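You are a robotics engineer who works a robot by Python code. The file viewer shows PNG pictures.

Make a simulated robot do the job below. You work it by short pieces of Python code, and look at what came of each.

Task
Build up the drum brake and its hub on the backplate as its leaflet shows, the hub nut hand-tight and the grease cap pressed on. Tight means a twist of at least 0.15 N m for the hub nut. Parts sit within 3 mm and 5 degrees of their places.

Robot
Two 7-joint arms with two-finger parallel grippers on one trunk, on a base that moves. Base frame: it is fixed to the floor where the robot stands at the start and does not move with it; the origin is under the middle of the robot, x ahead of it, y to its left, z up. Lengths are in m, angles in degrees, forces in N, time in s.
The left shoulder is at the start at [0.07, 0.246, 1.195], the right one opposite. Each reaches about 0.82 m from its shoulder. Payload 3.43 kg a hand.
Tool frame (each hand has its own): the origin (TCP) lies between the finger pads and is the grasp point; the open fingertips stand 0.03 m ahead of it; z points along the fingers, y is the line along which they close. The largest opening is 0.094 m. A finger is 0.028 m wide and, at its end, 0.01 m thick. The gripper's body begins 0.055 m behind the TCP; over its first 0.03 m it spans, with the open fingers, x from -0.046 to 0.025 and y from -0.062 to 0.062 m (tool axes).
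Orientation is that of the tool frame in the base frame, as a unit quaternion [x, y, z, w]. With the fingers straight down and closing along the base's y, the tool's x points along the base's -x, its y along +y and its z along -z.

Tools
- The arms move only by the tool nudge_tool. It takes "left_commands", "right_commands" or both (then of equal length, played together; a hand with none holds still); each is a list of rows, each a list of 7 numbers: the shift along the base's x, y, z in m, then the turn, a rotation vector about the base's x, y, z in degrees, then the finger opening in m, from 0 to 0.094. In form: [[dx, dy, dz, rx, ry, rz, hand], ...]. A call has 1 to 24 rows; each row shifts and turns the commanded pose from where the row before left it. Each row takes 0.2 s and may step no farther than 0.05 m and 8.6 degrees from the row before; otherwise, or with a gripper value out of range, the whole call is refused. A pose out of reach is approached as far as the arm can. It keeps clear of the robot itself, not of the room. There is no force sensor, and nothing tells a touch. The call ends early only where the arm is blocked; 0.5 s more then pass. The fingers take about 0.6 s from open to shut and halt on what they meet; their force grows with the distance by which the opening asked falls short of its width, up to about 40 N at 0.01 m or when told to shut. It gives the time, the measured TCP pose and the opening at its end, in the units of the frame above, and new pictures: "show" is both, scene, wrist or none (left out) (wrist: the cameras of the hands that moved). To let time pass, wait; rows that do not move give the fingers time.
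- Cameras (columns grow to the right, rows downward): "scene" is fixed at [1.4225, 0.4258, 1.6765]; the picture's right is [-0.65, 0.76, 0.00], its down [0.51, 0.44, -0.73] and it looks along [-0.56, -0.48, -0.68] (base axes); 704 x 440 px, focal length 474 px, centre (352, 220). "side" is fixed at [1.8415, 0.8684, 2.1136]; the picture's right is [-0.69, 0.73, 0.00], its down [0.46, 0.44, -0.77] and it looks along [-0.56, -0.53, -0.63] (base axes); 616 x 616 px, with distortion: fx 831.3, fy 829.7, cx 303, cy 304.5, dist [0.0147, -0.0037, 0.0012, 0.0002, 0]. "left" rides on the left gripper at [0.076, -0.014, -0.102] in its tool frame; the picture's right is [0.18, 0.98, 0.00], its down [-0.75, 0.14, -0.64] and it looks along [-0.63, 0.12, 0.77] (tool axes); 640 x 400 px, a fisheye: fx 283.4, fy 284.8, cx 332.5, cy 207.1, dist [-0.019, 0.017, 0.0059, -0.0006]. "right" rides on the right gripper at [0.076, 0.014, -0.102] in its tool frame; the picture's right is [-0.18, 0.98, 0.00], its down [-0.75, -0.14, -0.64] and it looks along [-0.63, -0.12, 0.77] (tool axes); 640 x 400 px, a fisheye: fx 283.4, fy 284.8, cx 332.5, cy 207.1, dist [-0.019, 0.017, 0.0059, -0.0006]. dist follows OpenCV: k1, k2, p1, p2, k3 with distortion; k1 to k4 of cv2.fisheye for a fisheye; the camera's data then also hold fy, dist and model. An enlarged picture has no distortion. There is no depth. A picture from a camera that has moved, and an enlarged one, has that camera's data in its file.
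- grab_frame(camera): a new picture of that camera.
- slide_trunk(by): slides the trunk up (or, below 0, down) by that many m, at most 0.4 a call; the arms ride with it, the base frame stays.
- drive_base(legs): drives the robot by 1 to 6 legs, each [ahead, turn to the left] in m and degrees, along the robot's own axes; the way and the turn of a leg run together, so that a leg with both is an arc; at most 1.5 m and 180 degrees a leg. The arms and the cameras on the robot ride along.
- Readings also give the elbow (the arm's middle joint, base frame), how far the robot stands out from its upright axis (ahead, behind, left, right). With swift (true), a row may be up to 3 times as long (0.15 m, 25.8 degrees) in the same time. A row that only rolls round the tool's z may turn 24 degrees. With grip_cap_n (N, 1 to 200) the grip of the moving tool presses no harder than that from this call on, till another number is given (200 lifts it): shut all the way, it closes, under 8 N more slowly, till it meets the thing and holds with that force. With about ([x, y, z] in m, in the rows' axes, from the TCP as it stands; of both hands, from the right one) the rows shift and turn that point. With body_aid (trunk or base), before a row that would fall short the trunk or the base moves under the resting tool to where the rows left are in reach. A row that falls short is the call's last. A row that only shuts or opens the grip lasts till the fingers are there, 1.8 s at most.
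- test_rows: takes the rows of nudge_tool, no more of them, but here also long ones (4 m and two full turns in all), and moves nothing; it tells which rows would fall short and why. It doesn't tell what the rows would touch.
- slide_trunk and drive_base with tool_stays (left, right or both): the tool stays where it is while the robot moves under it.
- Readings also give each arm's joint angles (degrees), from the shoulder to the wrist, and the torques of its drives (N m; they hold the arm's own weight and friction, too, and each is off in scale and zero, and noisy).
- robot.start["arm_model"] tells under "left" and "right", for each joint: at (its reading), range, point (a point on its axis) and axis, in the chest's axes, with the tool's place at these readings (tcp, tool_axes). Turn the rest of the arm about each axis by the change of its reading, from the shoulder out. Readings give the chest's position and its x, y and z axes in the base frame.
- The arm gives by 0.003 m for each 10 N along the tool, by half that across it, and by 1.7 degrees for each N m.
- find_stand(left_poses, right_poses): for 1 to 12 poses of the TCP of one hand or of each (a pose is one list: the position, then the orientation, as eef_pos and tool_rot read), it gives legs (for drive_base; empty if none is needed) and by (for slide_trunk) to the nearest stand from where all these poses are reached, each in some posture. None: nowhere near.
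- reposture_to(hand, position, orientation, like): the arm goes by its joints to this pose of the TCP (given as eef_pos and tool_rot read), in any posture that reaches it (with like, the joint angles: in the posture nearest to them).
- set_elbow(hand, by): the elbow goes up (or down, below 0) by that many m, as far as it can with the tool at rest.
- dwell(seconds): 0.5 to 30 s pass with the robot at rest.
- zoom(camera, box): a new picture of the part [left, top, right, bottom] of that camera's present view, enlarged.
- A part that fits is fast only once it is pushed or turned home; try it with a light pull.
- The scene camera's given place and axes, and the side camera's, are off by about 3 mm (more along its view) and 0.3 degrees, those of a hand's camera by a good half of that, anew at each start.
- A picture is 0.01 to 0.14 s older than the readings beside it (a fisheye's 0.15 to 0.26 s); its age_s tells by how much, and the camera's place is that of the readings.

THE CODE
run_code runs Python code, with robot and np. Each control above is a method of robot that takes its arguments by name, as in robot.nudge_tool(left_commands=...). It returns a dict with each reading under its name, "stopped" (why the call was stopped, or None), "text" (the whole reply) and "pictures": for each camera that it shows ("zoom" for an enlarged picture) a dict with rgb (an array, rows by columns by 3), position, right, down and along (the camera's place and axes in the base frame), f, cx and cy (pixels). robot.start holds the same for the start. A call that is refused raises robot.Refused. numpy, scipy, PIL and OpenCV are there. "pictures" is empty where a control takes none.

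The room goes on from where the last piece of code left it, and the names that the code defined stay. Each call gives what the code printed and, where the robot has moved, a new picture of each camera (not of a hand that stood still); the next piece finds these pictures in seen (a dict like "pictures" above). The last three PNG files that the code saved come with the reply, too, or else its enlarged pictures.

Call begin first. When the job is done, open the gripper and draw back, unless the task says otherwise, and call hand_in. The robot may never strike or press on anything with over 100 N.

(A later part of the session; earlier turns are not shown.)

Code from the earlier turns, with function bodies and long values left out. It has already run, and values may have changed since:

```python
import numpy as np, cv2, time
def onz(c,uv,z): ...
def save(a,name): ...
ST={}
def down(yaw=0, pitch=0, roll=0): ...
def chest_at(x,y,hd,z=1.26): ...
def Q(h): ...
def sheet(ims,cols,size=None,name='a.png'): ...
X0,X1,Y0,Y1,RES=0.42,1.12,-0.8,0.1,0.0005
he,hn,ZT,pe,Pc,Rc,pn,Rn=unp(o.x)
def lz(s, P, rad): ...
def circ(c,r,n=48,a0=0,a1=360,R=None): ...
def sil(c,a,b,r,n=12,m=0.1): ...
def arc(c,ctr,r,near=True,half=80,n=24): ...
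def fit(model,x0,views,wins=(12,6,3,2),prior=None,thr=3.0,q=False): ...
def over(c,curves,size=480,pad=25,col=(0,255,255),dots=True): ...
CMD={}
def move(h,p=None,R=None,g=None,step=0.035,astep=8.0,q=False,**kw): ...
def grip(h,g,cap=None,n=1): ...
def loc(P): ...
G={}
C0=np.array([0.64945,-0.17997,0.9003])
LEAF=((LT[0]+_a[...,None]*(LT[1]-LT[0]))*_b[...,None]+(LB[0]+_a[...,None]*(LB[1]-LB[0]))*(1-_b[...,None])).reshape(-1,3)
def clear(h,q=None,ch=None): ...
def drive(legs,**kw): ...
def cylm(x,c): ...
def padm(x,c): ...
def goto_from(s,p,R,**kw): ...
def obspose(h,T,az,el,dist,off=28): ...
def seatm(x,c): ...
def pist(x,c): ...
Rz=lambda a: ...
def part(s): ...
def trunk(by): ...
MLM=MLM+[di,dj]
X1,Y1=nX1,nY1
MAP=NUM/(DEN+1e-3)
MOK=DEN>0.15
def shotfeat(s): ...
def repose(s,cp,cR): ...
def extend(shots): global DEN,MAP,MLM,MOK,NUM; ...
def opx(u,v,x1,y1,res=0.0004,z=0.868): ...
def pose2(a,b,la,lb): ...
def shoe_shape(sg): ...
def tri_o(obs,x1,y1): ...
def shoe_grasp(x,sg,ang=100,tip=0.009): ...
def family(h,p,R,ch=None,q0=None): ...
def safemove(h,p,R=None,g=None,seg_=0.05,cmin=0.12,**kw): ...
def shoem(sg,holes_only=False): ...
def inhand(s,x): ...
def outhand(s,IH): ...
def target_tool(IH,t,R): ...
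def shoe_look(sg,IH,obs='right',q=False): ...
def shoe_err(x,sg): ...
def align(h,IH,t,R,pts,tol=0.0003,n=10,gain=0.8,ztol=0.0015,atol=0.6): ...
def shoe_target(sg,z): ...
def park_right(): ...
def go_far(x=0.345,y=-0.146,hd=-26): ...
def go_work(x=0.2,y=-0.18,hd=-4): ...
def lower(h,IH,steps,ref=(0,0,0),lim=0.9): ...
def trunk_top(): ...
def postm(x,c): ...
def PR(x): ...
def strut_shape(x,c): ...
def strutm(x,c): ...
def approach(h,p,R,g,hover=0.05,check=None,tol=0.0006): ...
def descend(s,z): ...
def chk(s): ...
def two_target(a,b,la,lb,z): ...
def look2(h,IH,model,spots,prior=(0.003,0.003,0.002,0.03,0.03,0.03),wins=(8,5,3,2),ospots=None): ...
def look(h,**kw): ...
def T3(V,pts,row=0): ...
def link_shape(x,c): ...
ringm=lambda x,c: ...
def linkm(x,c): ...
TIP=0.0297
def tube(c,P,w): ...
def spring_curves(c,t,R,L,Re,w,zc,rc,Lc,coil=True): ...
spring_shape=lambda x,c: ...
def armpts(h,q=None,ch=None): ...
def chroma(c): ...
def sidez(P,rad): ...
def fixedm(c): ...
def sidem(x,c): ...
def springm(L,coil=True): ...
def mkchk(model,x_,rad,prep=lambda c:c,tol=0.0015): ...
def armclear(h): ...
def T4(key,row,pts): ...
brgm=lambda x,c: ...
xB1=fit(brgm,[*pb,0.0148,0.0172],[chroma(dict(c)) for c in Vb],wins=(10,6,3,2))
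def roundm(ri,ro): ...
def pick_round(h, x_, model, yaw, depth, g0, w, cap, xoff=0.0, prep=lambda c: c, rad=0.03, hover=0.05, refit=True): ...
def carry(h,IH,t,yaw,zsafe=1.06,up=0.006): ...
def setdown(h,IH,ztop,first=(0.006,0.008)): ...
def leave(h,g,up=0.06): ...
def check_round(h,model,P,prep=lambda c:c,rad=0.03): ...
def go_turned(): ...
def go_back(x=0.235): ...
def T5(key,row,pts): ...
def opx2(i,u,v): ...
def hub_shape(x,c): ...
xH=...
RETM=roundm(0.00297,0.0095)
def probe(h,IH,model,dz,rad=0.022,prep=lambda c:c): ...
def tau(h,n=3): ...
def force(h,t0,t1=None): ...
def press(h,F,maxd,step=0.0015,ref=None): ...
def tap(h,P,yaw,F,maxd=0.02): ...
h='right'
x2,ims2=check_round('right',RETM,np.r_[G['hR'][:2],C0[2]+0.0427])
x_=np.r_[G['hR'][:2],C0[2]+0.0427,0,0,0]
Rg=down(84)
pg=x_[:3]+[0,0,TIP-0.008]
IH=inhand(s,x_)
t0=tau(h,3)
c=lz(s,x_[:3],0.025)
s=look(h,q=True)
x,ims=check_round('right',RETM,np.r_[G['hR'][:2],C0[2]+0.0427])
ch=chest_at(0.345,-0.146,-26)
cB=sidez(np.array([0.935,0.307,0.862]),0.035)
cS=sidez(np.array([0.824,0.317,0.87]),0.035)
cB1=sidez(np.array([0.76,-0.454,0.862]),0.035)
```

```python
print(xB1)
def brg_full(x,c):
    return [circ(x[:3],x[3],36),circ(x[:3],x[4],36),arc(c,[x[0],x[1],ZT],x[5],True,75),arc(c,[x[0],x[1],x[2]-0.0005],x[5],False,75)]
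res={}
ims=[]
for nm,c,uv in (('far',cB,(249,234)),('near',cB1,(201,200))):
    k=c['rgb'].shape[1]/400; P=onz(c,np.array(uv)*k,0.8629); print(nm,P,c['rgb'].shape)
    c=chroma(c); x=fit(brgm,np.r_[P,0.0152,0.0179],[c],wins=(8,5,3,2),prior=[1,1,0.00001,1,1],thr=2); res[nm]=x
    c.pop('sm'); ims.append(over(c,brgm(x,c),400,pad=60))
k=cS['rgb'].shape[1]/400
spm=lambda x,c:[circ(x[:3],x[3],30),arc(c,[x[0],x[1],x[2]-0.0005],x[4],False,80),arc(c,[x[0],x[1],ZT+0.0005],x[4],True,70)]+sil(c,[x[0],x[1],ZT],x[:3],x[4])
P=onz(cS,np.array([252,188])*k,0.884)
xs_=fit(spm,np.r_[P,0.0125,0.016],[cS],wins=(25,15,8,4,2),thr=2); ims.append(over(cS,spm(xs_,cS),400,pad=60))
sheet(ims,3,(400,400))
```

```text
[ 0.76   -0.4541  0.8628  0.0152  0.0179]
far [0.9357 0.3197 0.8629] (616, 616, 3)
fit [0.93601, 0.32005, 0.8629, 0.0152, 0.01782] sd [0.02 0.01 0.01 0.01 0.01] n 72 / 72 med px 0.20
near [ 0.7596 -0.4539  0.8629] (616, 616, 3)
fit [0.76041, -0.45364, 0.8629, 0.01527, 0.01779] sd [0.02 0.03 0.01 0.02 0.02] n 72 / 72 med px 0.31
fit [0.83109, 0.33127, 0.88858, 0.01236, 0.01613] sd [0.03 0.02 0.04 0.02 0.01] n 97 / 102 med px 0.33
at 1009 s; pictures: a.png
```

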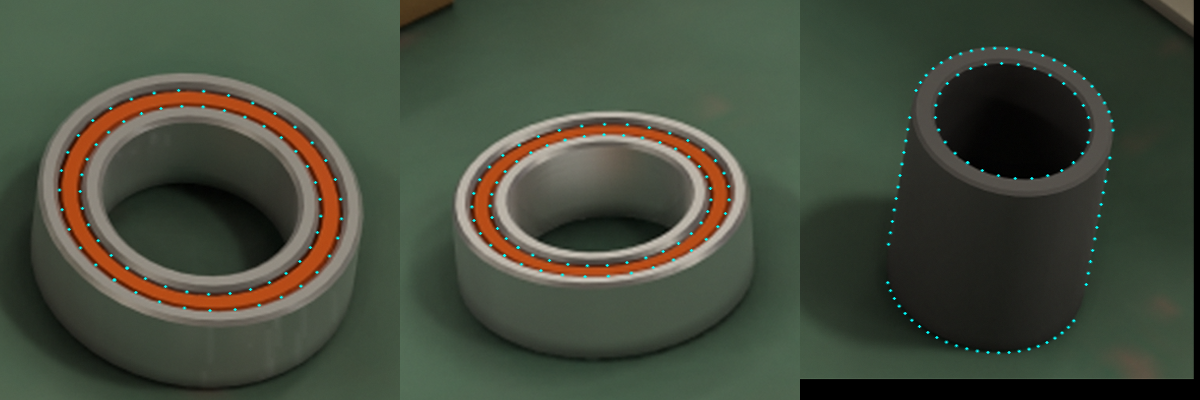

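```python
xB2=res['far']; xS=xs_
for st in [(0.335,-0.10,55),(0.335,-0.03,55),(0.335,-0.03,68),(0.335,0.04,60)]:
    ch=chest_at(*st)
    for P,yaw in [((0.831,0.331,0.905),150),((0.936,0.32,0.886),130)]:
        print(st,P,yaw); family('right',np.array(P),down(yaw),ch)
print(MOK.shape,X1,Y1,RES)
m=np.clip(128+MAP*600,0,255).astype(np.uint8); m=np.dstack([m]*3); m[~MOK]=(60,0,0)
for i,j in MLM: cv2.circle(m,(int(j),int(i)),6,(0,255,0),1)
for P in (xB1,xB2,xS,xH,C0): cv2.circle(m,(int((Y1-P[1])/RES),int((X1-P[0])/RES)),25,(255,255,0),3)
save(cv2.resize(m,None,fx=1100/m.shape[1],fy=1100/m.shape[1],interpolation=cv2.INTER_AREA),'a.png')
```

```text
(0.335, -0.1, 55) (0.831, 0.331, 0.905) 150
  m 6 [  57.    5.  141.   40. -111. -109.  -41.] [0.73 0.01 1.12] [0.039 0.045 0.116]
  m 35 [ 66.  12. 111.  40. -86. -99. -39.] [0.75 0.01 1.15] [0.076 0.081 0.116]
  m 36 [ 72.  13.  95.  40. -74. -92. -40.] [0.76 0.01 1.17] [0.092 0.096 0.116]
  m 36 [ 78.  13.  78.  40. -61. -86. -42.] [0.76 0.02 1.2 ] [0.107 0.102 0.116]
  m 35 [ 81.  12.  70.  40. -55. -83. -44.] [0.76 0.02 1.21] [0.113 0.102 0.116]
  m 34 [ 83.  11.  64.  40. -50. -80. -45.] [0.76 0.03 1.21] [0.118 0.103 0.116]
  m 32 [ 86.   9.  54.  40. -42. -76. -48.] [0.76 0.03 1.23] [0.124 0.102 0.116]
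  m 19 [ 95.  -4.  13.  40.   2. -66. -63.] [0.72 0.06 1.26] [0.142 0.092 0.116]
(0.335, -0.1, 55) (0.936, 0.32, 0.886) 130
(0.335, -0.03, 55) (0.831, 0.331, 0.905) 150
  m 4 [  43.   19.  143.   70. -101. -121.  -28.] [0.75 0.   1.07] [0.048 0.086 0.116]
  m 35 [  59.   30.  112.   70.  -84. -103.  -28.] [ 0.8  -0.    1.13] [0.092 0.116 0.116]
  m 48 [ 66.  32.  99.  70. -78. -96. -29.] [0.82 0.   1.16] [0.107 0.116 0.116]
  m 54 [ 83.  31.  72.  70. -65. -81. -33.] [0.82 0.02 1.22] [0.135 0.116 0.116]
  m 52 [ 88.  29.  64.  70. -60. -75. -35.] [0.82 0.03 1.24] [0.143 0.115 0.116]
  m 48 [ 96.  25.  49.  70. -50. -67. -40.] [0.81 0.04 1.27] [0.156 0.115 0.116]
  m 47 [ 97.  24.  46.  70. -48. -65. -42.] [0.81 0.05 1.27] [0.158 0.114 0.116]
  m 28 [108.   5.  15.  70. -12. -49. -64.] [0.75 0.1  1.32] [0.178 0.106 0.116]
(0.335, -0.03, 55) (0.936, 0.32, 0.886) 130
  m 2 [  53.   19.  145.   44. -108. -107.  -33.] [0.77 0.03 1.11] [0.055 0.087 0.223]
  m 31 [ 61.  26. 116.  44. -87. -97. -31.] [0.8  0.02 1.14] [0.085 0.117 0.223]
  m 42 [ 67.  27. 101.  44. -77. -91. -32.] [0.8  0.02 1.16] [0.098 0.13  0.223]
  m 42 [ 71.  28.  91.  44. -70. -87. -33.] [0.81 0.03 1.18] [0.106 0.138 0.223]
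  m 42 [ 78.  27.  74.  44. -58. -80. -36.] [0.81 0.03 1.2 ] [0.118 0.15  0.223]
  m 42 [ 80.  26.  68.  44. -54. -78. -37.] [0.81 0.04 1.2 ] [0.121 0.153 0.223]
  m 42 [ 83.  25.  61.  44. -49. -75. -38.] [0.81 0.04 1.21] [0.125 0.157 0.223]
  m 42 [ 86.  24.  53.  44. -42. -73. -41.] [0.81 0.05 1.22] [0.129 0.159 0.223]
  m 42 [ 90.  20.  40.  44. -31. -68. -45.] [0.8  0.06 1.24] [0.135 0.16  0.223]
  m 32 [ 95.   9.  11.  44.   2. -61. -58.] [0.77 0.09 1.26] [0.142 0.15  0.223]
(0.335, -0.03, 68) (0.831, 0.331, 0.905) 150
  m 1 [  32.   42.  146.   87.  -90. -117.  -21.] [ 0.81 -0.    1.08] [0.067 0.116 0.116]
  m 16 [  41.   49.  131.   87.  -85. -108.  -21.] [ 0.83 -0.    1.12] [0.088 0.116 0.116]
  m 34 [ 53.  54. 113.  87. -80. -98. -22.] [0.85 0.   1.15] [0.107 0.116 0.116]
  m 57 [ 90.  53.  63.  87. -68. -74. -28.] [0.86 0.03 1.25] [0.144 0.116 0.116]
  m 57 [101.  48.  46.  87. -61. -65. -32.] [0.85 0.05 1.28] [0.155 0.116 0.116]
  m 57 [101.  48.  46.  87. -61. -65. -32.] [0.85 0.05 1.28] [0.155 0.116 0.116]
  m 57 [105.  45.  39.  87. -57. -60. -35.] [0.84 0.06 1.3 ] [0.16  0.116 0.116]
  m 57 [107.  43.  36.  87. -55. -58. -36.] [0.84 0.07 1.3 ] [0.161 0.116 0.116]
  m 57 [108.  42.  34.  87. -54. -57. -37.] [0.84 0.07 1.31] [0.163 0.116 0.116]
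  m 47 [117.  24.  10.  87. -26. -41. -57.] [0.79 0.12 1.35] [0.176 0.111 0.116]
(0.335, -0.03, 68) (0.936, 0.32, 0.886) 130
  m 0 [  37.   44.  147.   67.  -93. -108.  -22.] [0.82 0.01 1.1 ] [0.074 0.139 0.223]
  m 1 [  38.   44.  146.   67.  -93. -108.  -22.] [0.82 0.01 1.1 ] [0.075 0.14  0.223]
  m 4 [  39.   46.  143.   67.  -91. -106.  -22.] [0.82 0.   1.11] [0.08  0.144 0.223]
  m 13 [  43.   49.  134.   67.  -87. -101.  -22.] [0.83 0.   1.12] [0.09  0.154 0.223]
  m 30 [ 52.  53. 117.  67. -80. -94. -23.] [0.85 0.01 1.15] [0.105 0.17  0.223]
  m 65 [ 84.  53.  65.  67. -61. -73. -29.] [0.86 0.03 1.23] [0.137 0.199 0.223]
  m 65 [ 87.  53.  61.  67. -59. -71. -30.] [0.86 0.04 1.24] [0.139 0.2   0.223]
  m 65 [ 97.  48.  42.  67. -49. -63. -35.] [0.85 0.05 1.26] [0.148 0.199 0.223]
  m 65 [ 97.  47.  41.  67. -48. -62. -36.] [0.85 0.06 1.27] [0.149 0.199 0.223]
  m 65 [ 98.  47.  40.  67. -47. -62. -36.] [0.85 0.06 1.27] [0.149 0.199 0.223]
  m 62 [104.  39.  24.  67. -33. -55. -44.] [0.83 0.08 1.29] [0.157 0.194 0.223]
  m 54 [107.  31.  10.  67. -16. -49. -54.] [0.81 0.11 1.31] [0.162 0.186 0.223]
(0.335, 0.04, 60) (0.831, 0.331, 0.905) 150
  m 0 [  28.   40.  147.   94.  -90. -121.  -21.] [ 0.8  -0.    1.07] [0.047 0.116 0.116]
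  m 2 [  29.   41.  145.   94.  -90. -120.  -21.] [ 0.8  -0.    1.07] [0.05  0.116 0.116]
  m 20 [  41.   50.  127.   94.  -85. -108.  -21.] [ 0.83 -0.    1.12] [0.079 0.116 0.116]
  m 36 [ 53.  54. 111.  94. -81. -99. -22.] [0.85 0.   1.15] [0.099 0.116 0.116]
  m 50 [ 89.  53.  63.  94. -71. -75. -27.] [0.86 0.03 1.25] [0.139 0.116 0.116]
  m 50 [100.  48.  49.  94. -66. -66. -31.] [0.86 0.05 1.28] [0.15  0.116 0.116]
  m 50 [110.  40.  33.  94. -58. -55. -37.] [0.84 0.08 1.32] [0.162 0.116 0.116]
  m 50 [111.  39.  32.  94. -57. -54. -37.] [0.84 0.08 1.32] [0.163 0.116 0.116]
  m 44 [119.  21.  11.  94. -31. -37. -57.] [0.79 0.14 1.37] [0.175 0.112 0.116]
(0.335, 0.04, 60) (0.936, 0.32, 0.886) 130
  m 1 [  35.   42.  146.   75.  -93. -110.  -22.] [0.81 0.01 1.09] [0.06  0.134 0.223]
  m 15 [  42.   48.  132.   75.  -87. -102.  -22.] [0.83 0.   1.12] [0.079 0.151 0.223]
  m 33 [ 53.  53. 114.  75. -81. -94. -23.] [0.85 0.01 1.15] [0.098 0.169 0.223]
  m 57 [ 69.  55.  90.  75. -73. -84. -25.] [0.86 0.01 1.19] [0.117 0.191 0.223]
  m 69 [ 87.  52.  62.  75. -63. -71. -29.] [0.86 0.03 1.24] [0.135 0.202 0.223]
  m 69 [ 96.  48.  46.  75. -55. -64. -33.] [0.86 0.05 1.26] [0.146 0.202 0.223]
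  m 68 [100.  45.  39.  75. -51. -60. -36.] [0.85 0.06 1.28] [0.15  0.201 0.223]
  m 68 [100.  45.  38.  75. -50. -60. -36.] [0.85 0.06 1.28] [0.15  0.201 0.223]
  m 50 [110.  27.  10.  75. -19. -45. -56.] [0.82 0.12 1.32] [0.165 0.189 0.223]
  m 50 [110.  27.  10.  75. -19. -45. -56.] [0.82 0.13 1.32] [0.165 0.189 0.223]
(1661, 2600) 1.25 0.5 0.0005
at 1009 s; pictures: a.png
```

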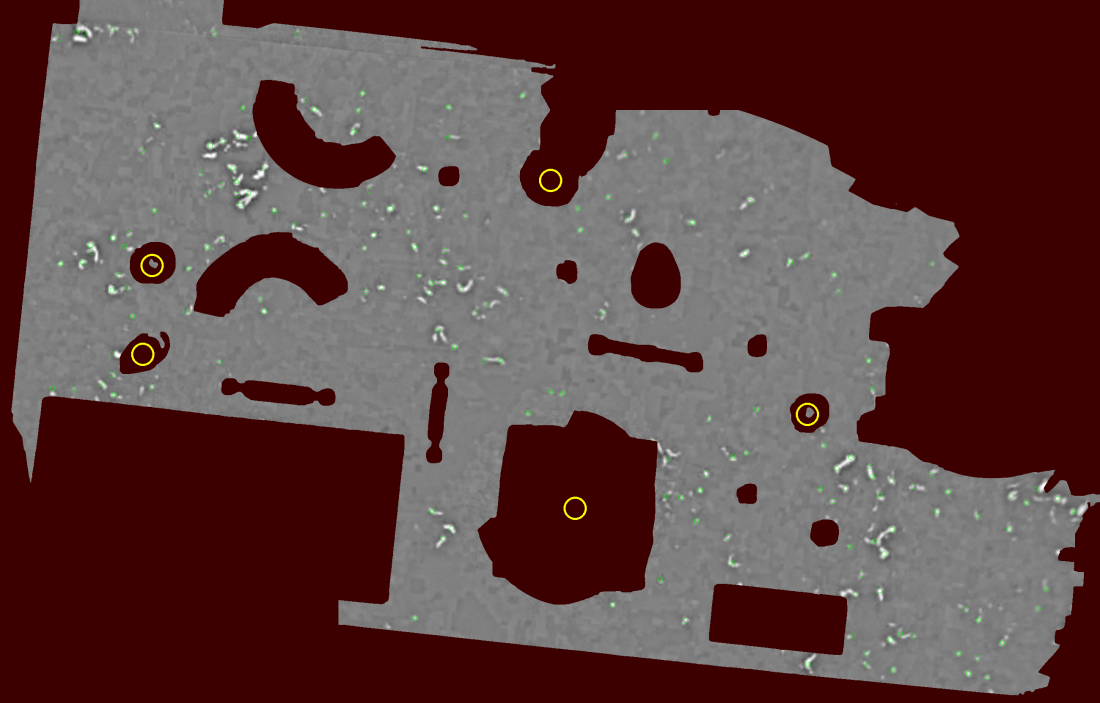

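```python
BM=roundm(0.0152,0.01785); h='right'
move(h,[0.72,-0.46,1.05],down(40),q=True); move(h,[0.74,-0.454,0.98],down(-6))
s=look(h); c=chroma(lz(s,xB1[:3],0.035)); x=fit(BM,np.r_[xB1[:3],0,0,0],[c,chroma(sidez(xB1[:3],0.035))],wins=(10,5,2),prior=[0.002,0.002,0.002,0.001,0.001,0.001],thr=2); print(x[:3]-xB1[:3])
sheet([over(c,BM(x,c),400,pad=90)],1)
```

```text
right pos [ 0.7408 -0.4523  0.9792] ypr [-6.31  0.1   0.24] err [ 0.8  1.7 -0.8] g 0.0942 q [107  44  54  96 -58 -76  69] el [ 0.49 -0.63  1.31]
look right n 53 tcp [ 0.7398 -0.4536  0.9794] ypr [-6.29  0.15  0.35] corr [-0.6 -0.5  0. ] sd [0.09 0.06 0.04] res 0.30 g 0.0942
fit [0.76027, -0.45409, 0.86268, 1e-05, 0.00037, -0.0004] sd [0.01 0.01 0.02 1.   0.86 0.79] n 132 / 132 med px 0.37
[ 0.0003  0.     -0.0002]
at 1013 s; pictures: scene, right, side, a.png
```

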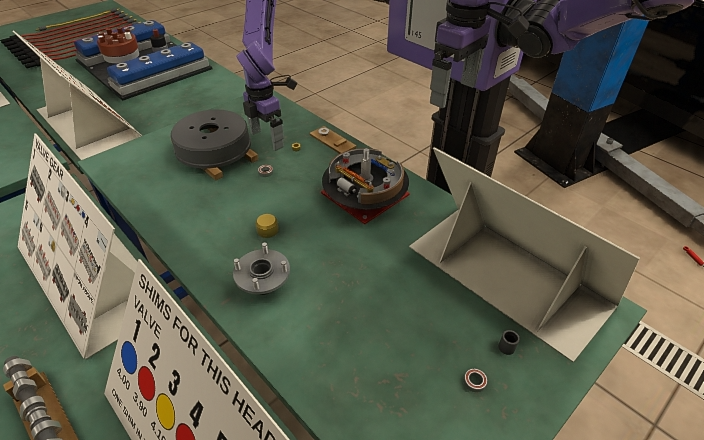

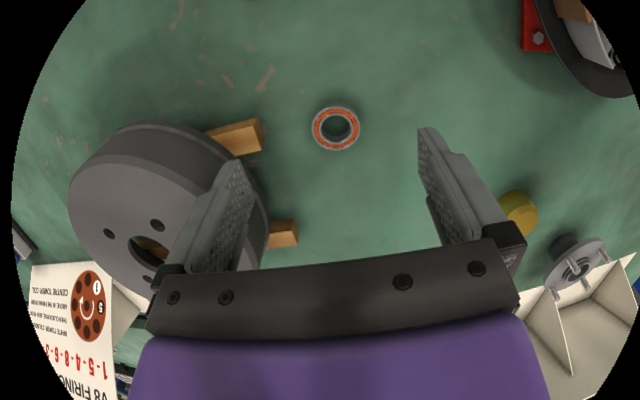

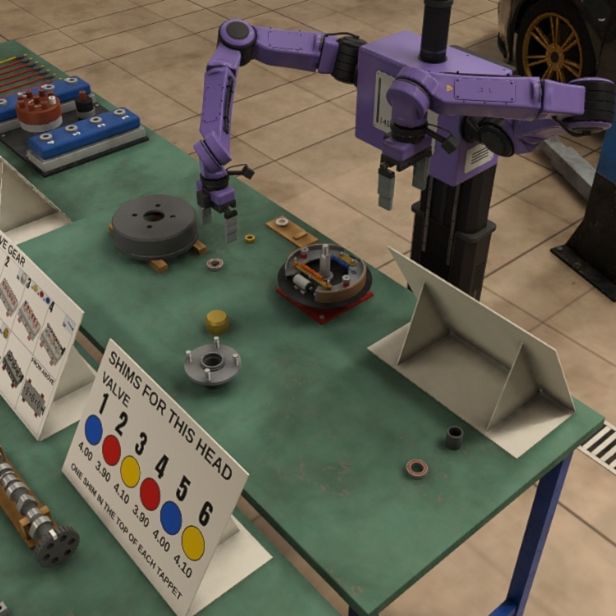

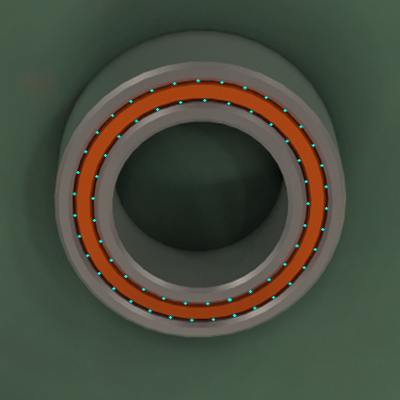

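```python
xB1=np.r_[x[:3],0.0152,0.01785]
IH,im=pick_round(h,xB1,BM,-6,0.0065,0.056,0.041,30,prep=chroma,rad=0.03)
print(IH[0],IH[1].as_rotvec(degrees=True)); sheet([im],1)
```

```text
right pos [ 0.7565 -0.4541  0.9358] ypr [-5.73  0.02 -0.34] err [-3.8 -0.  -0.1] g 0.0558 q [ 99  40  55  88 -61 -72  65] el [ 0.51 -0.61  1.28]
look right n 39 tcp [ 0.7571 -0.4547  0.9353] ypr [-5.74  0.09 -0.31] corr [ 0.3 -0.8 -0.7] sd [0.09 0.06 0.04] res 0.38 g 0.0558
  part shift [-0.04 -0.04 -0.05 11.7   0.27  0.3 ]
  edge share 1.00
  servo n 33 err mm [-2.13  0.05  0.68] deg [-0.1  -0.28  0.19]
  servo n 33 err mm [-0.35 -0.31 -1.47] deg [0.28 0.05 0.22]
  servo n 32 err mm [-0.96 -0.14 -0.49] deg [-0.37  0.   -0.23]
  servo n 32 err mm [-0.16  0.47 -0.32] deg [ 0.03  0.35 -0.23]
  part shift [ -0.03  -0.11  -0.23 100.     0.21   0.43]
  edge share 1.00
  grasp err [0.02 0.22 0.09]
right grip 0.0459
right grip 0.0402
look right n 32 tcp [ 0.7601 -0.4546  0.9083] ypr [-5.79  0.01 -0.34] corr [-0.2 -0.7  0.3] sd [0.09 0.06 0.03] res 0.44 g 0.0402
fit [0.76051, -0.45477, 0.88528, -0.00015, -0.00803, 0.00238] sd [0.04 0.02 0.07 1.   1.99 1.79] n 66 / 66 med px 0.40
  in-hand shift [ 0.58 -0.09  0.09  0.   -2.82 -4.46]
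[-0.0004 -0.      0.023 ] [  -9.0708 -179.6614   -0.195 ]
at 1025 s; pictures: scene, right, side, a.png
```

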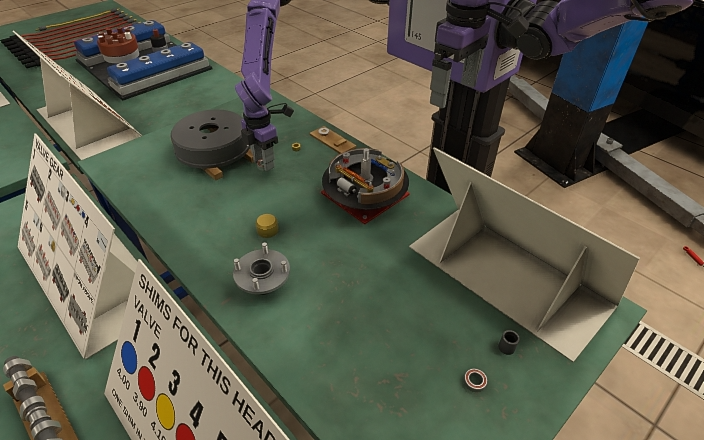

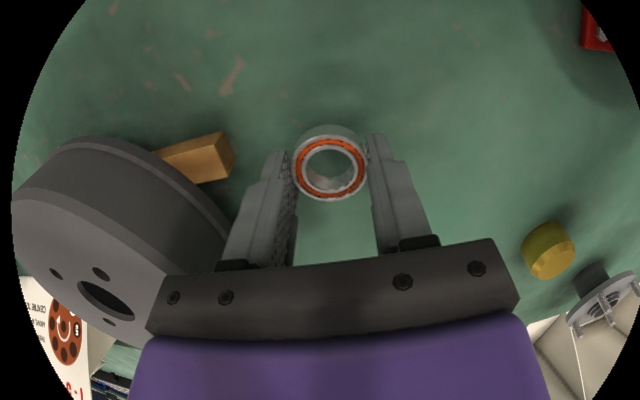

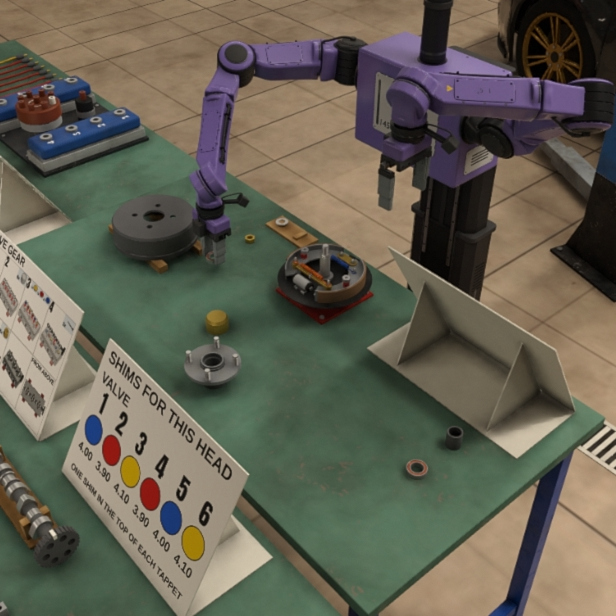

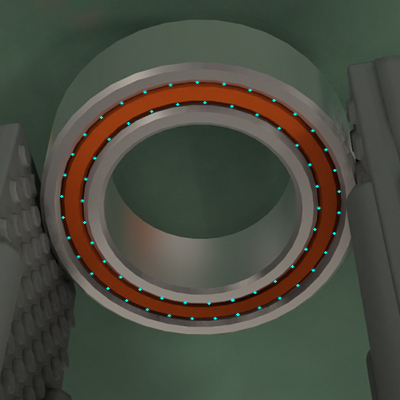

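```python
t=np.r_[C0[:2],1.012]
Rp=carry(h,IH,t,-6,zsafe=1.08,up=0.006)
s=align(h,IH,t,Rp,[0,0,0],tol=0.0004,atol=0.5)
x0=outhand(s,IH); c=lz(s,np.r_[C0[:2],0.99],0.04); c2=sidez(np.r_[C0[:2],0.99],0.05)
SPM=lambda x,c:[circ([x[0],x[1],0.9955],0.0059,20)]+sil(c,[x[0],x[1],0.915],[x[0],x[1],0.965],0.012)
x=fit(SPM,C0[:2].copy(),[c,c2],wins=(8,4,2),thr=2); print((x-C0[:2])*1000)
sheet([over(k,SPM(x,k)+BM(x0,k),480,pad=40) for k in (c,c2)],2)
```

```text
right pos [ 0.647  -0.1776  1.0824] ypr [-6.19  0.08  0.58] err [-2.   2.3  2.4] g 0.0402 q [119  10  65 102 -41 -79 104] el [ 0.54 -0.48  1.39]
look right n 31 tcp [ 0.6474 -0.1766  1.083 ] ypr [-6.2   0.13  0.51] corr [0.3 0.5 0.6] sd [0.17 0.19 0.11] res 0.37 g 0.0402
  align n 45 max 1.89 [-0.85  1.68 -5.54] [0.08 0.34 0.19]
  align n 43 max 0.84 [-0.43  0.72 -0.65] [ 0.02 -0.39  0.18]
  align n 43 max 0.27 [ 0.16 -0.22 -0.54] [0.06 0.31 0.18]
fit [0.6493, -0.17989] sd [0.02 0.02] n 53 / 88 med px 0.33
[-0.1533  0.0824]
at 1034 s; pictures: scene, right, side, a.png
```

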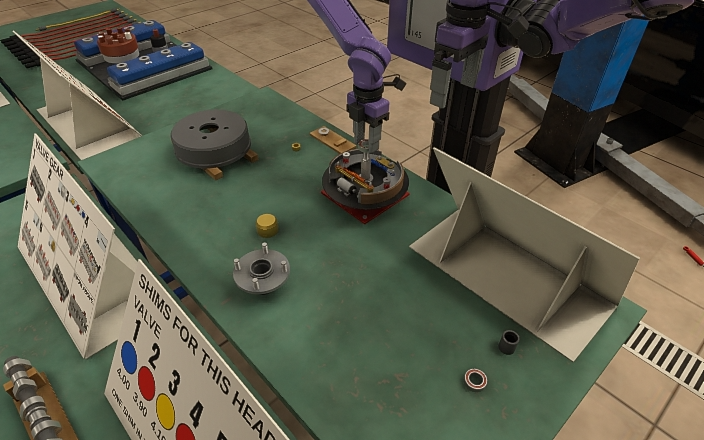

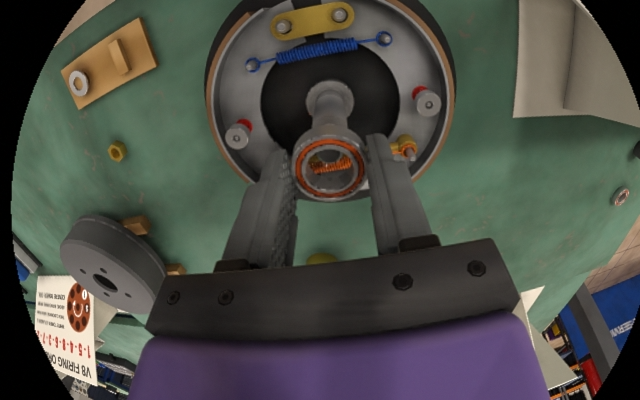

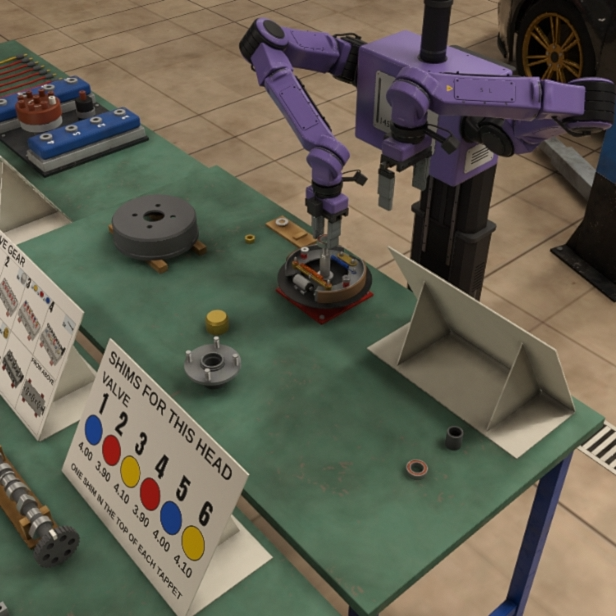

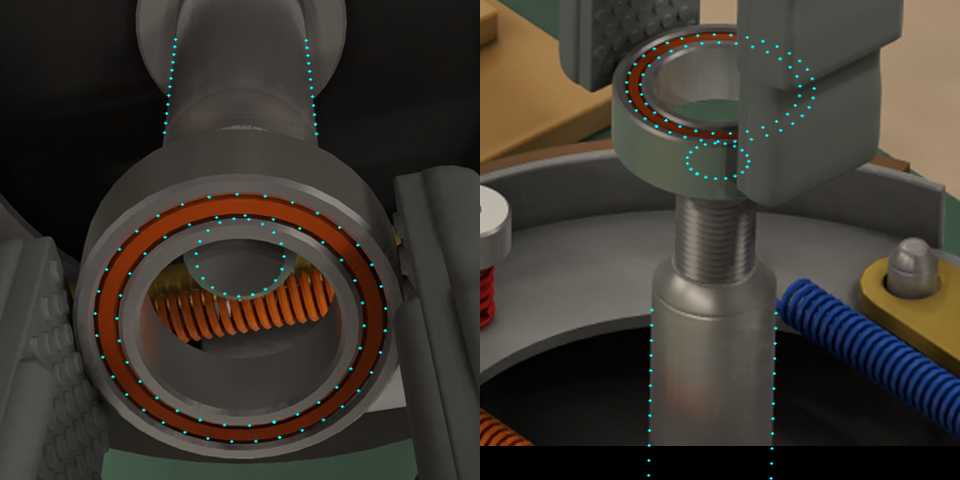

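```python
def slide(h,IH,zend,steps,Fmax=6,lim=1.5,t0=None):
    # lower by trunk until the part's reference point is at zend or it meets resistance
    s=look(h,q=True); p0=outhand(s,IH)[:3]; tot=0; t0=tau(h,2) if t0 is None else t0; z=p0[2]; s['contact']=False
    for k in range(60):
        d=min(steps[min(k,len(steps)-1)],z-zend)
        if d<0.0004: break
        trunk(-d); tot+=d; s=look(h,q=True); P=outhand(s,IH)[:3]; z=P[2]; lag=(tot-(p0[2]-z))*1000; f=force(h,t0); s['contact']=False
        print('  z %.4f xy'%z,((P[:2]-C0[:2])*1000).round(2),'lag %.1f'%lag,'F',f.round(1),'n',s['n'])
        if -f[2]>Fmax or lag>lim+Fmax/2: print('  contact'); s['contact']=True; break
    s['t0']=t0; return s
s=slide(h,IH,0.926,[0.012,0.012,0.004,0.003,0.003,0.003,0.006,0.008],Fmax=5)
x0=outhand(s,IH); c=chroma(lz(s,x0[:3],0.04)); sheet([over(c,BM(x0,c),480,pad=120),sidez(np.r_[C0[:2],0.96],0.06)],2,(480,480))
```

```text
z 0.9998 xy [-0.06  0.13] lag -0.7 F [ 0.   0.5 -0.2] n 45
  z 0.9880 xy [ 0.04 -0.09] lag -0.5 F [-0.  -0.1  0. ] n 41
  z 0.9841 xy [0.21 0.05] lag -0.4 F [-0.1  0.7 -0.5] n 40
  z 0.9810 xy [ 0.06 -0.12] lag -0.5 F [ 0.4  1.5 -1. ] n 40
  z 0.9786 xy [0.19 0.04] lag 0.1 F [ 0.2  1.1 -0.8] n 38
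  z 0.9749 xy [0.31 0.22] lag -0.6 F [-0.3 -0.5  0.8] n 38
  z 0.9691 xy [0.36 0.27] lag -0.4 F [ 0.1  0.6 -0.5] n 37
  z 0.9613 xy [-0.33 -0.  ] lag -0.2 F [ 0.9  1.7 -1.8] n 35
  z 0.9531 xy [-0.01  0.2 ] lag -0.4 F [-0.1  0.3 -0.3] n 32
  z 0.9454 xy [0.08 0.29] lag -0.1 F [ 0.4  1.2 -1. ] n 29
  z 0.9366 xy [-0.16  0.12] lag -0.9 F [ 0.5  1.7 -1.2] n 26
  z 0.9292 xy [0.17 0.39] lag -0.4 F [-0.   0.9 -0.8] n 26
  z 0.9257 xy [0.22 0.48] lag -0.7 F [ 0.1 -0.  -0.4] n 27
at 1052 s; pictures: scene, right, left, side, a.png
```

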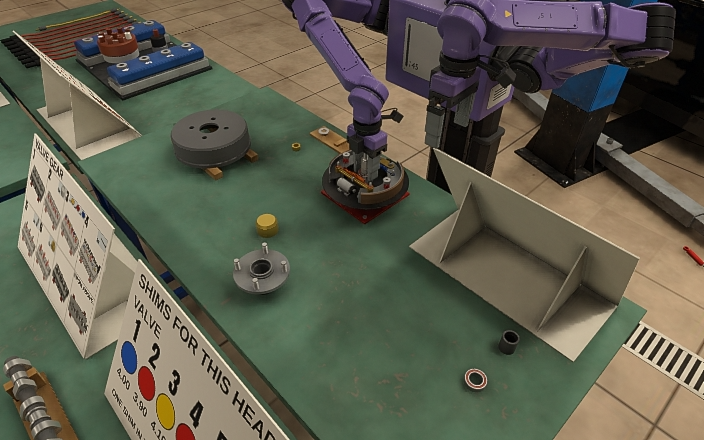

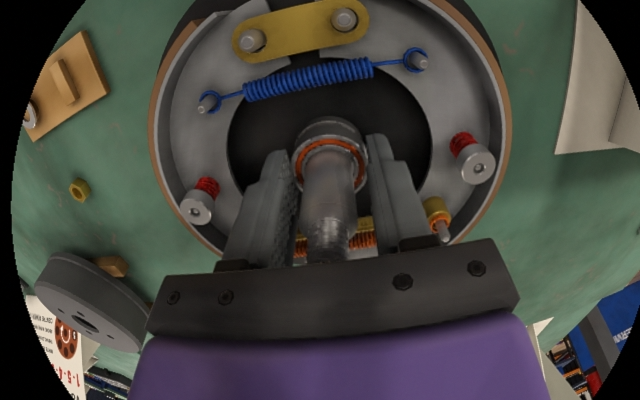

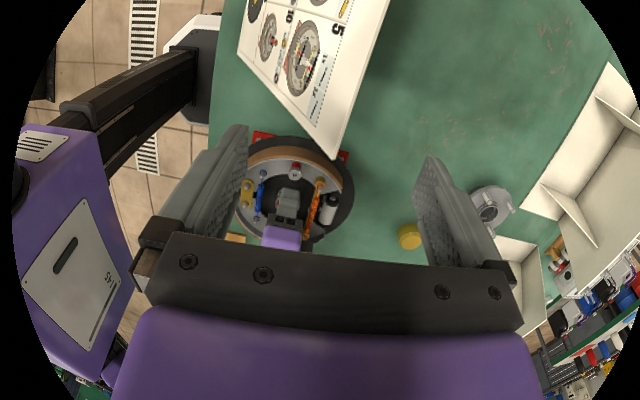

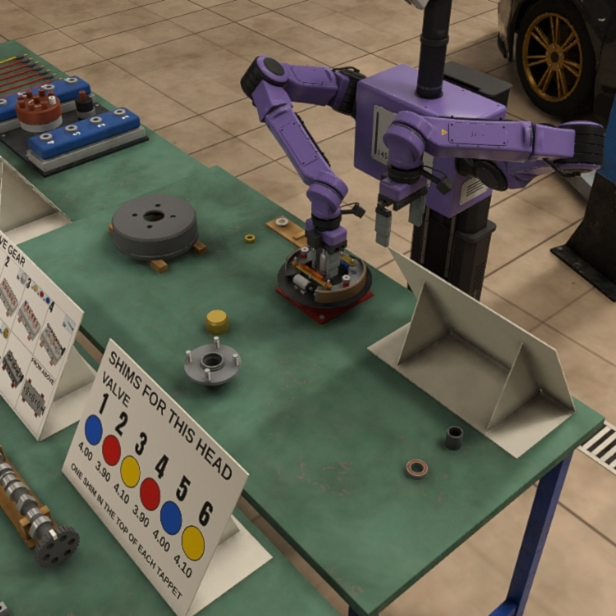

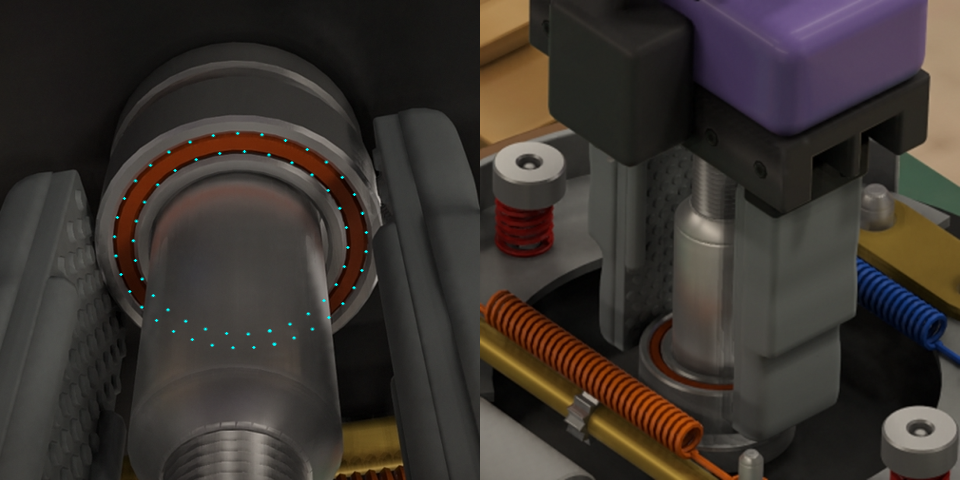

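```python
print(ST['left_eef_pos'])
s=slide(h,IH,0.918,[0.002,0.0015],Fmax=11,t0=s['t0'])
t0=s['t0']
for i in range(6):
    trunk(0.0015); s=look(h,q=True); f=force(h,t0,tau(h,1)); z=outhand(s,IH)[2]; print('up z %.4f'%z,f.round(1))
    if f[2]>2.0 or f[2]>-1: break
x0=outhand(s,IH); c=chroma(lz(s,x0[:3],0.04)); sheet([over(c,BM(x0,c),480,pad=120),sidez(np.r_[C0[:2],0.94],0.045)],2,(480,480))
```

```text
[0.687, 0.0514, 1.1853]
  z 0.9238 xy [-0.24  0.13] lag 0.1 F [-0.2 -0.4  0.6] n 26
  z 0.9220 xy [-0.04  0.24] lag -0.1 F [ 0.1  1.2 -1. ] n 26
  z 0.9207 xy [0.09 0.5 ] lag 0.1 F [-0.2 -0.5  0.5] n 26
  z 0.9207 xy [0.02 0.34] lag 1.5 F [-0.1  0.4 -2.9] n 26
  z 0.9207 xy [0.03 0.39] lag 3.0 F [-0.1  0.6 -7.3] n 26
  z 0.9206 xy [0.09 0.36] lag 4.5 F [-0.3  0.4 -9.2] n 26
  z 0.9207 xy [0.04 0.39] lag 6.1 F [ -0.2   1.3 -13.6] n 25
  contact
up z 0.9207 [ 0.3  1.5 -9.5]
up z 0.9206 [ 0.2  1.  -7.1]
up z 0.9207 [ 0.4  0.9 -3.6]
up z 0.9207 [ 0.5  0.8 -1.5]
up z 0.9219 [ 0.   0.5 -0.2]
at 1070 s; pictures: scene, right, left, side, a.png
```

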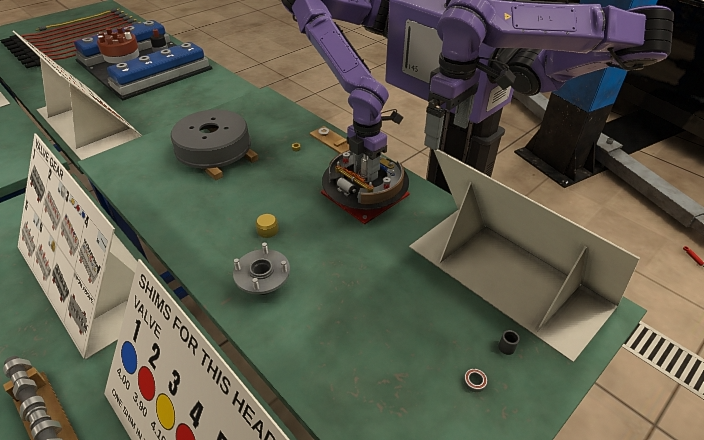

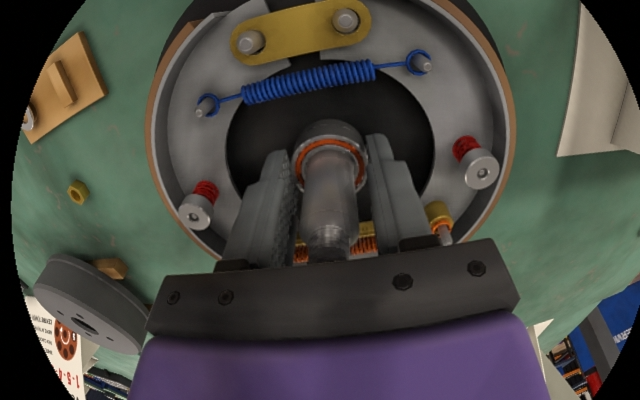

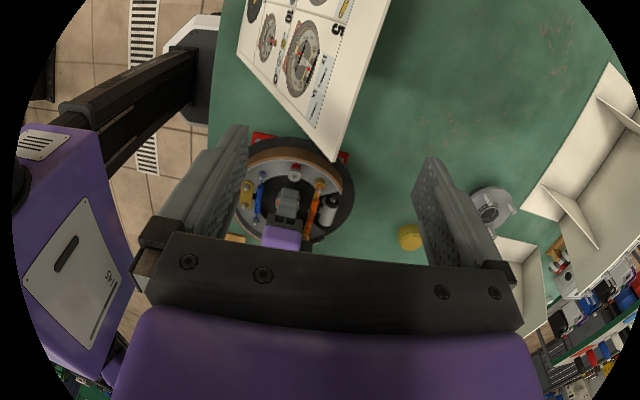

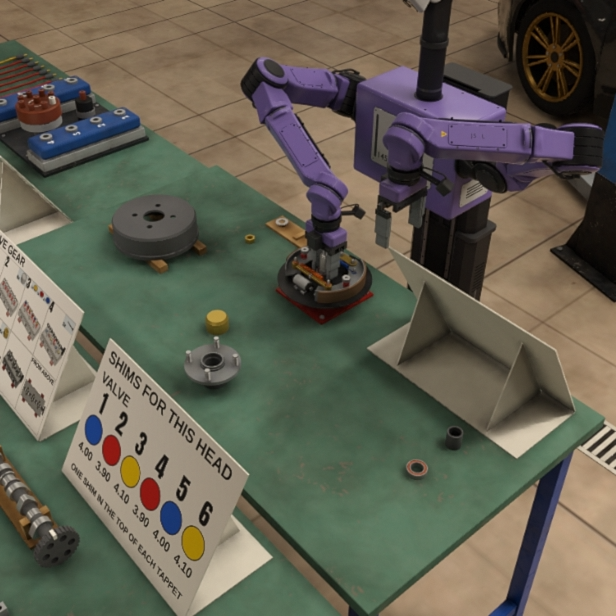

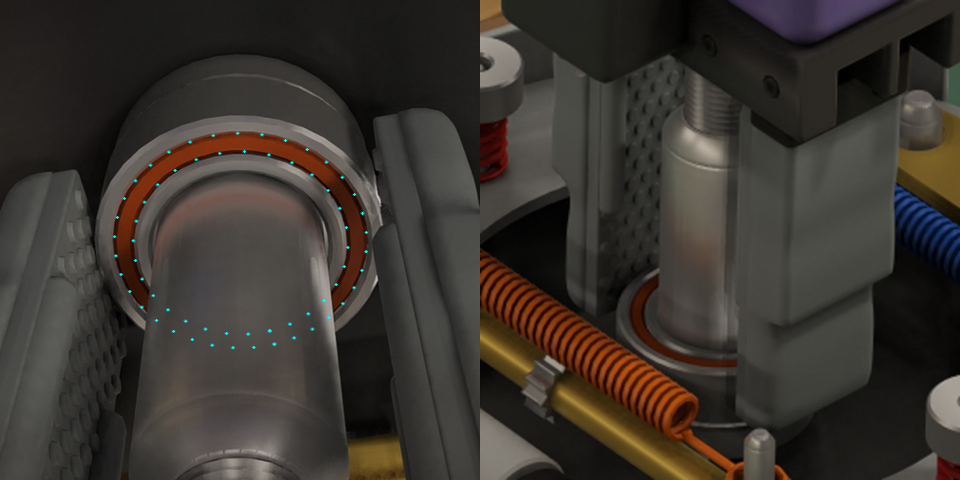

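```python
trunk(-0.002); leave(h,0.050,up=0.04)
x,ims=check_round(h,BM,np.r_[C0[:2],0.9207],prep=chroma,rad=0.035); sheet(ims,2)
print(Q('left'),ST['left_eef_pos'])
```

```text
right grip 0.0502
right grip 0.0937
look right n 22 tcp [ 0.648  -0.1803  1.0764] ypr [-6.18  0.51  0.03] corr [-0.4  0.1  0.8] sd [0.21 0.22 0.12] res 0.31 g 0.0937
fit [0.64939, -0.17947, 0.92131, 0.0, 0.00082, -0.00249] sd [0.01 0.01 0.03 1.   2.46 2.23] n 93 / 132 med px 0.40
  off [-0.06  0.5   0.61] tilt [ 0.  -0.1]
[ 157.3   53.8   44.8  108.6  -15.5 -114.5   -7.4] [0.688, 0.0513, 1.2713]
at 1076 s; pictures: scene, right, left, side, a.png
```

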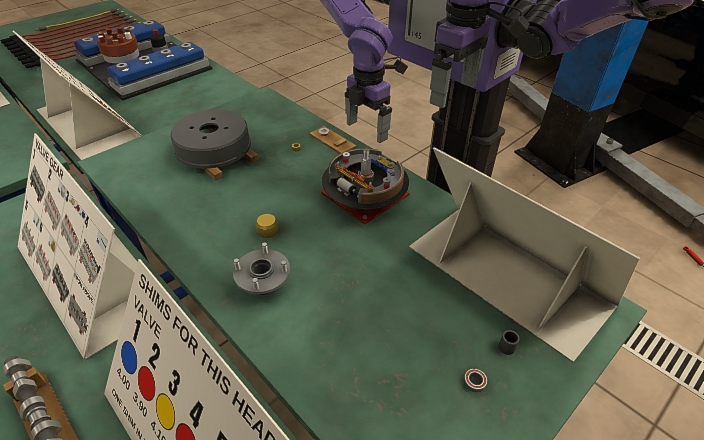

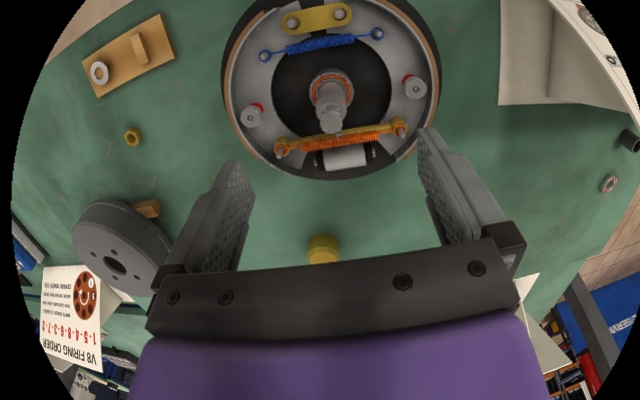

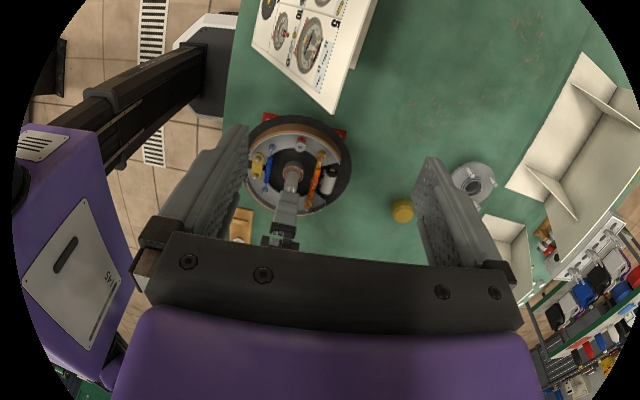

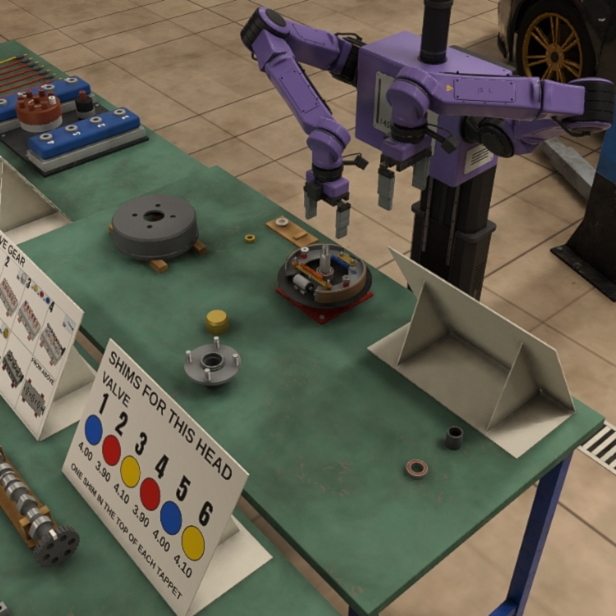

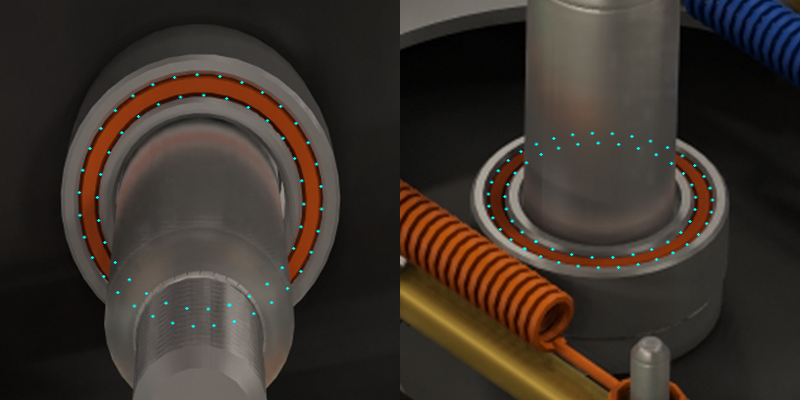

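```python
sc=seen['scene']
for uv in [(512,157),(565,190),(660,210),(704,228)]: print(onz(sc,uv,0.02).round(2))
move(h,[0.62,-0.30,1.14],down(30),q=True); move(h,[0.56,-0.60,1.20],down(65))
x0,y0,h0=ST['robot x, y, heading']; a=np.degrees(np.arctan2(-0.03-y0,0.335-x0)); d=np.hypot(-0.03-y0,0.335-x0)
drive([[0,a-h0],[d,0],[0,62-a]])
print(ST['robot x, y, heading'],ST['right_eef_pos'],ST['right_elbow'],clear(h),CMD[h][0])
```

```text
[-0.98 -0.38  0.02]
[-0.89 -0.01  0.02]
[-1.05  0.43  0.02]
[-1.05  0.64  0.02]
right pos [ 0.5633 -0.5981  1.1972] ypr [65.25 -0.23  0.28] err [ 3.3  1.9 -2.8] g 0.0937 q [ 138   93   67  124  -19 -146   22] el [ 0.28 -0.72  1.26]
drive None [0.3339, -0.03, 62.3] chest [0.333, -0.0301, 1.2584]
[0.3339, -0.03, 62.3] [0.8466, 0.1077, 1.1974] [0.8509, -0.2021, 1.2585] [0.197 0.272 0.171] [0.8463 0.1063 1.198 ]
at 1085 s; pictures: scene, right, left, side
```

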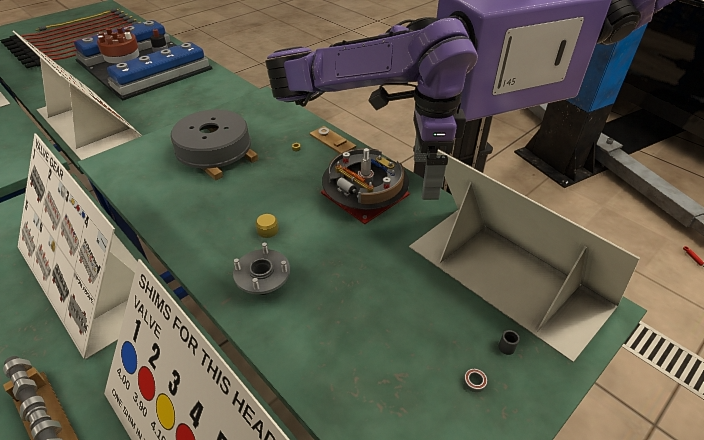

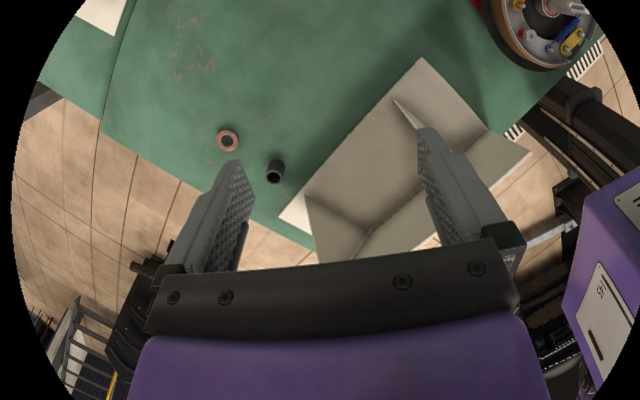

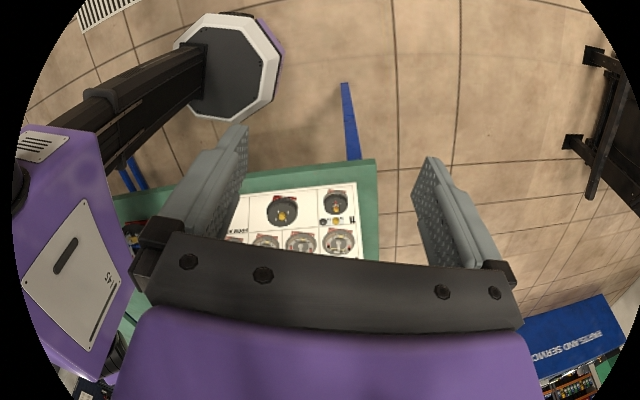

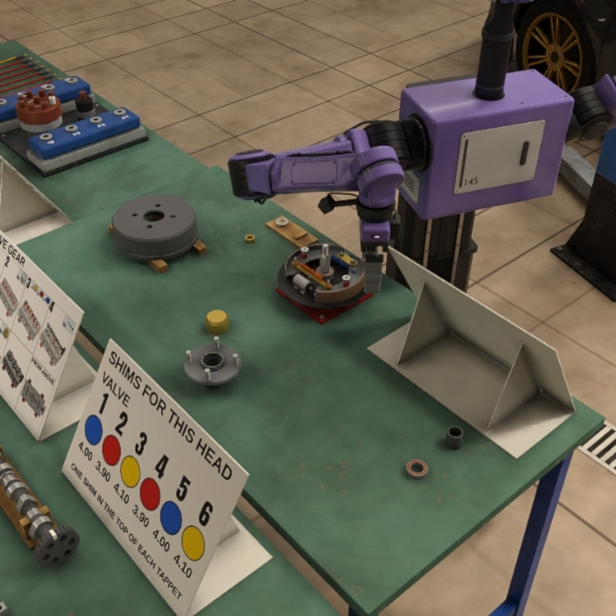

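```python
safemove(h,[0.90,0.24,1.08],down(140),cmin=0.11); s=look(h)
safemove(h,[0.875,0.315,0.98],down(150),cmin=0.11); s=look(h)
c1=lz(s,xS[:3]-[0,0,0.015],0.04); cS=sidez(xS[:3]-[0,0,0.015],0.04)
x=fit(spm,xS.copy(),[c1,cS],wins=(15,8,4,2),thr=2); xS=x
c2=chroma(lz(s,xB2[:3],0.035)); c3=chroma(sidez(xB2[:3],0.035))
x=fit(brgm,xB2.copy(),[c2,c3],wins=(10,5,2),thr=2); xB2=x
sheet([over(k,spm(xS,k),400,pad=40) for k in (c1,cS)]+[over(k,brgm(xB2,k),400,pad=60) for k in (c2,c3)],2)
```

```text
right pos [0.8981 0.2413 1.0805] ypr [139.91  -0.15   0.07] err [-1.9  1.3  0.5] g 0.0937 q [ 118   67   58   99  -50 -100  -19] el [ 0.87 -0.09  1.31]
  clear [0.19  0.244 0.186]
look right n 64 tcp [0.9006 0.2438 1.0811] ypr [139.93  -0.27   0.11] corr [1.8 2.3 0.4] sd [0.13 0.12 0.05] res 0.25 g 0.0937
right pos [0.8736 0.3122 0.9799] ypr [149.87   0.08   0.14] err [-1.4 -2.8 -0.1] g 0.0937 q [101  52  60  86 -58 -82 -33] el [ 0.86 -0.    1.29]
  clear [0.17  0.165 0.155]
look right n 34 tcp [0.8759 0.3136 0.9804] ypr [149.86   0.02   0.09] corr [-0.4 -0.3 -0. ] sd [0.11 0.11 0.05] res 0.26 g 0.0937
fit [0.83134, 0.33136, 0.88858, 0.01237, 0.01601] sd [0.02 0.01 0.04 0.02 0.01] n 148 / 204 med px 0.57
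fit [0.93652, 0.32031, 0.86353, 0.01514, 0.0178] sd [0.01 0.01 0.02 0.01 0.01] n 144 / 144 med px 0.31
at 1093 s; pictures: scene, right, side, a.png
```

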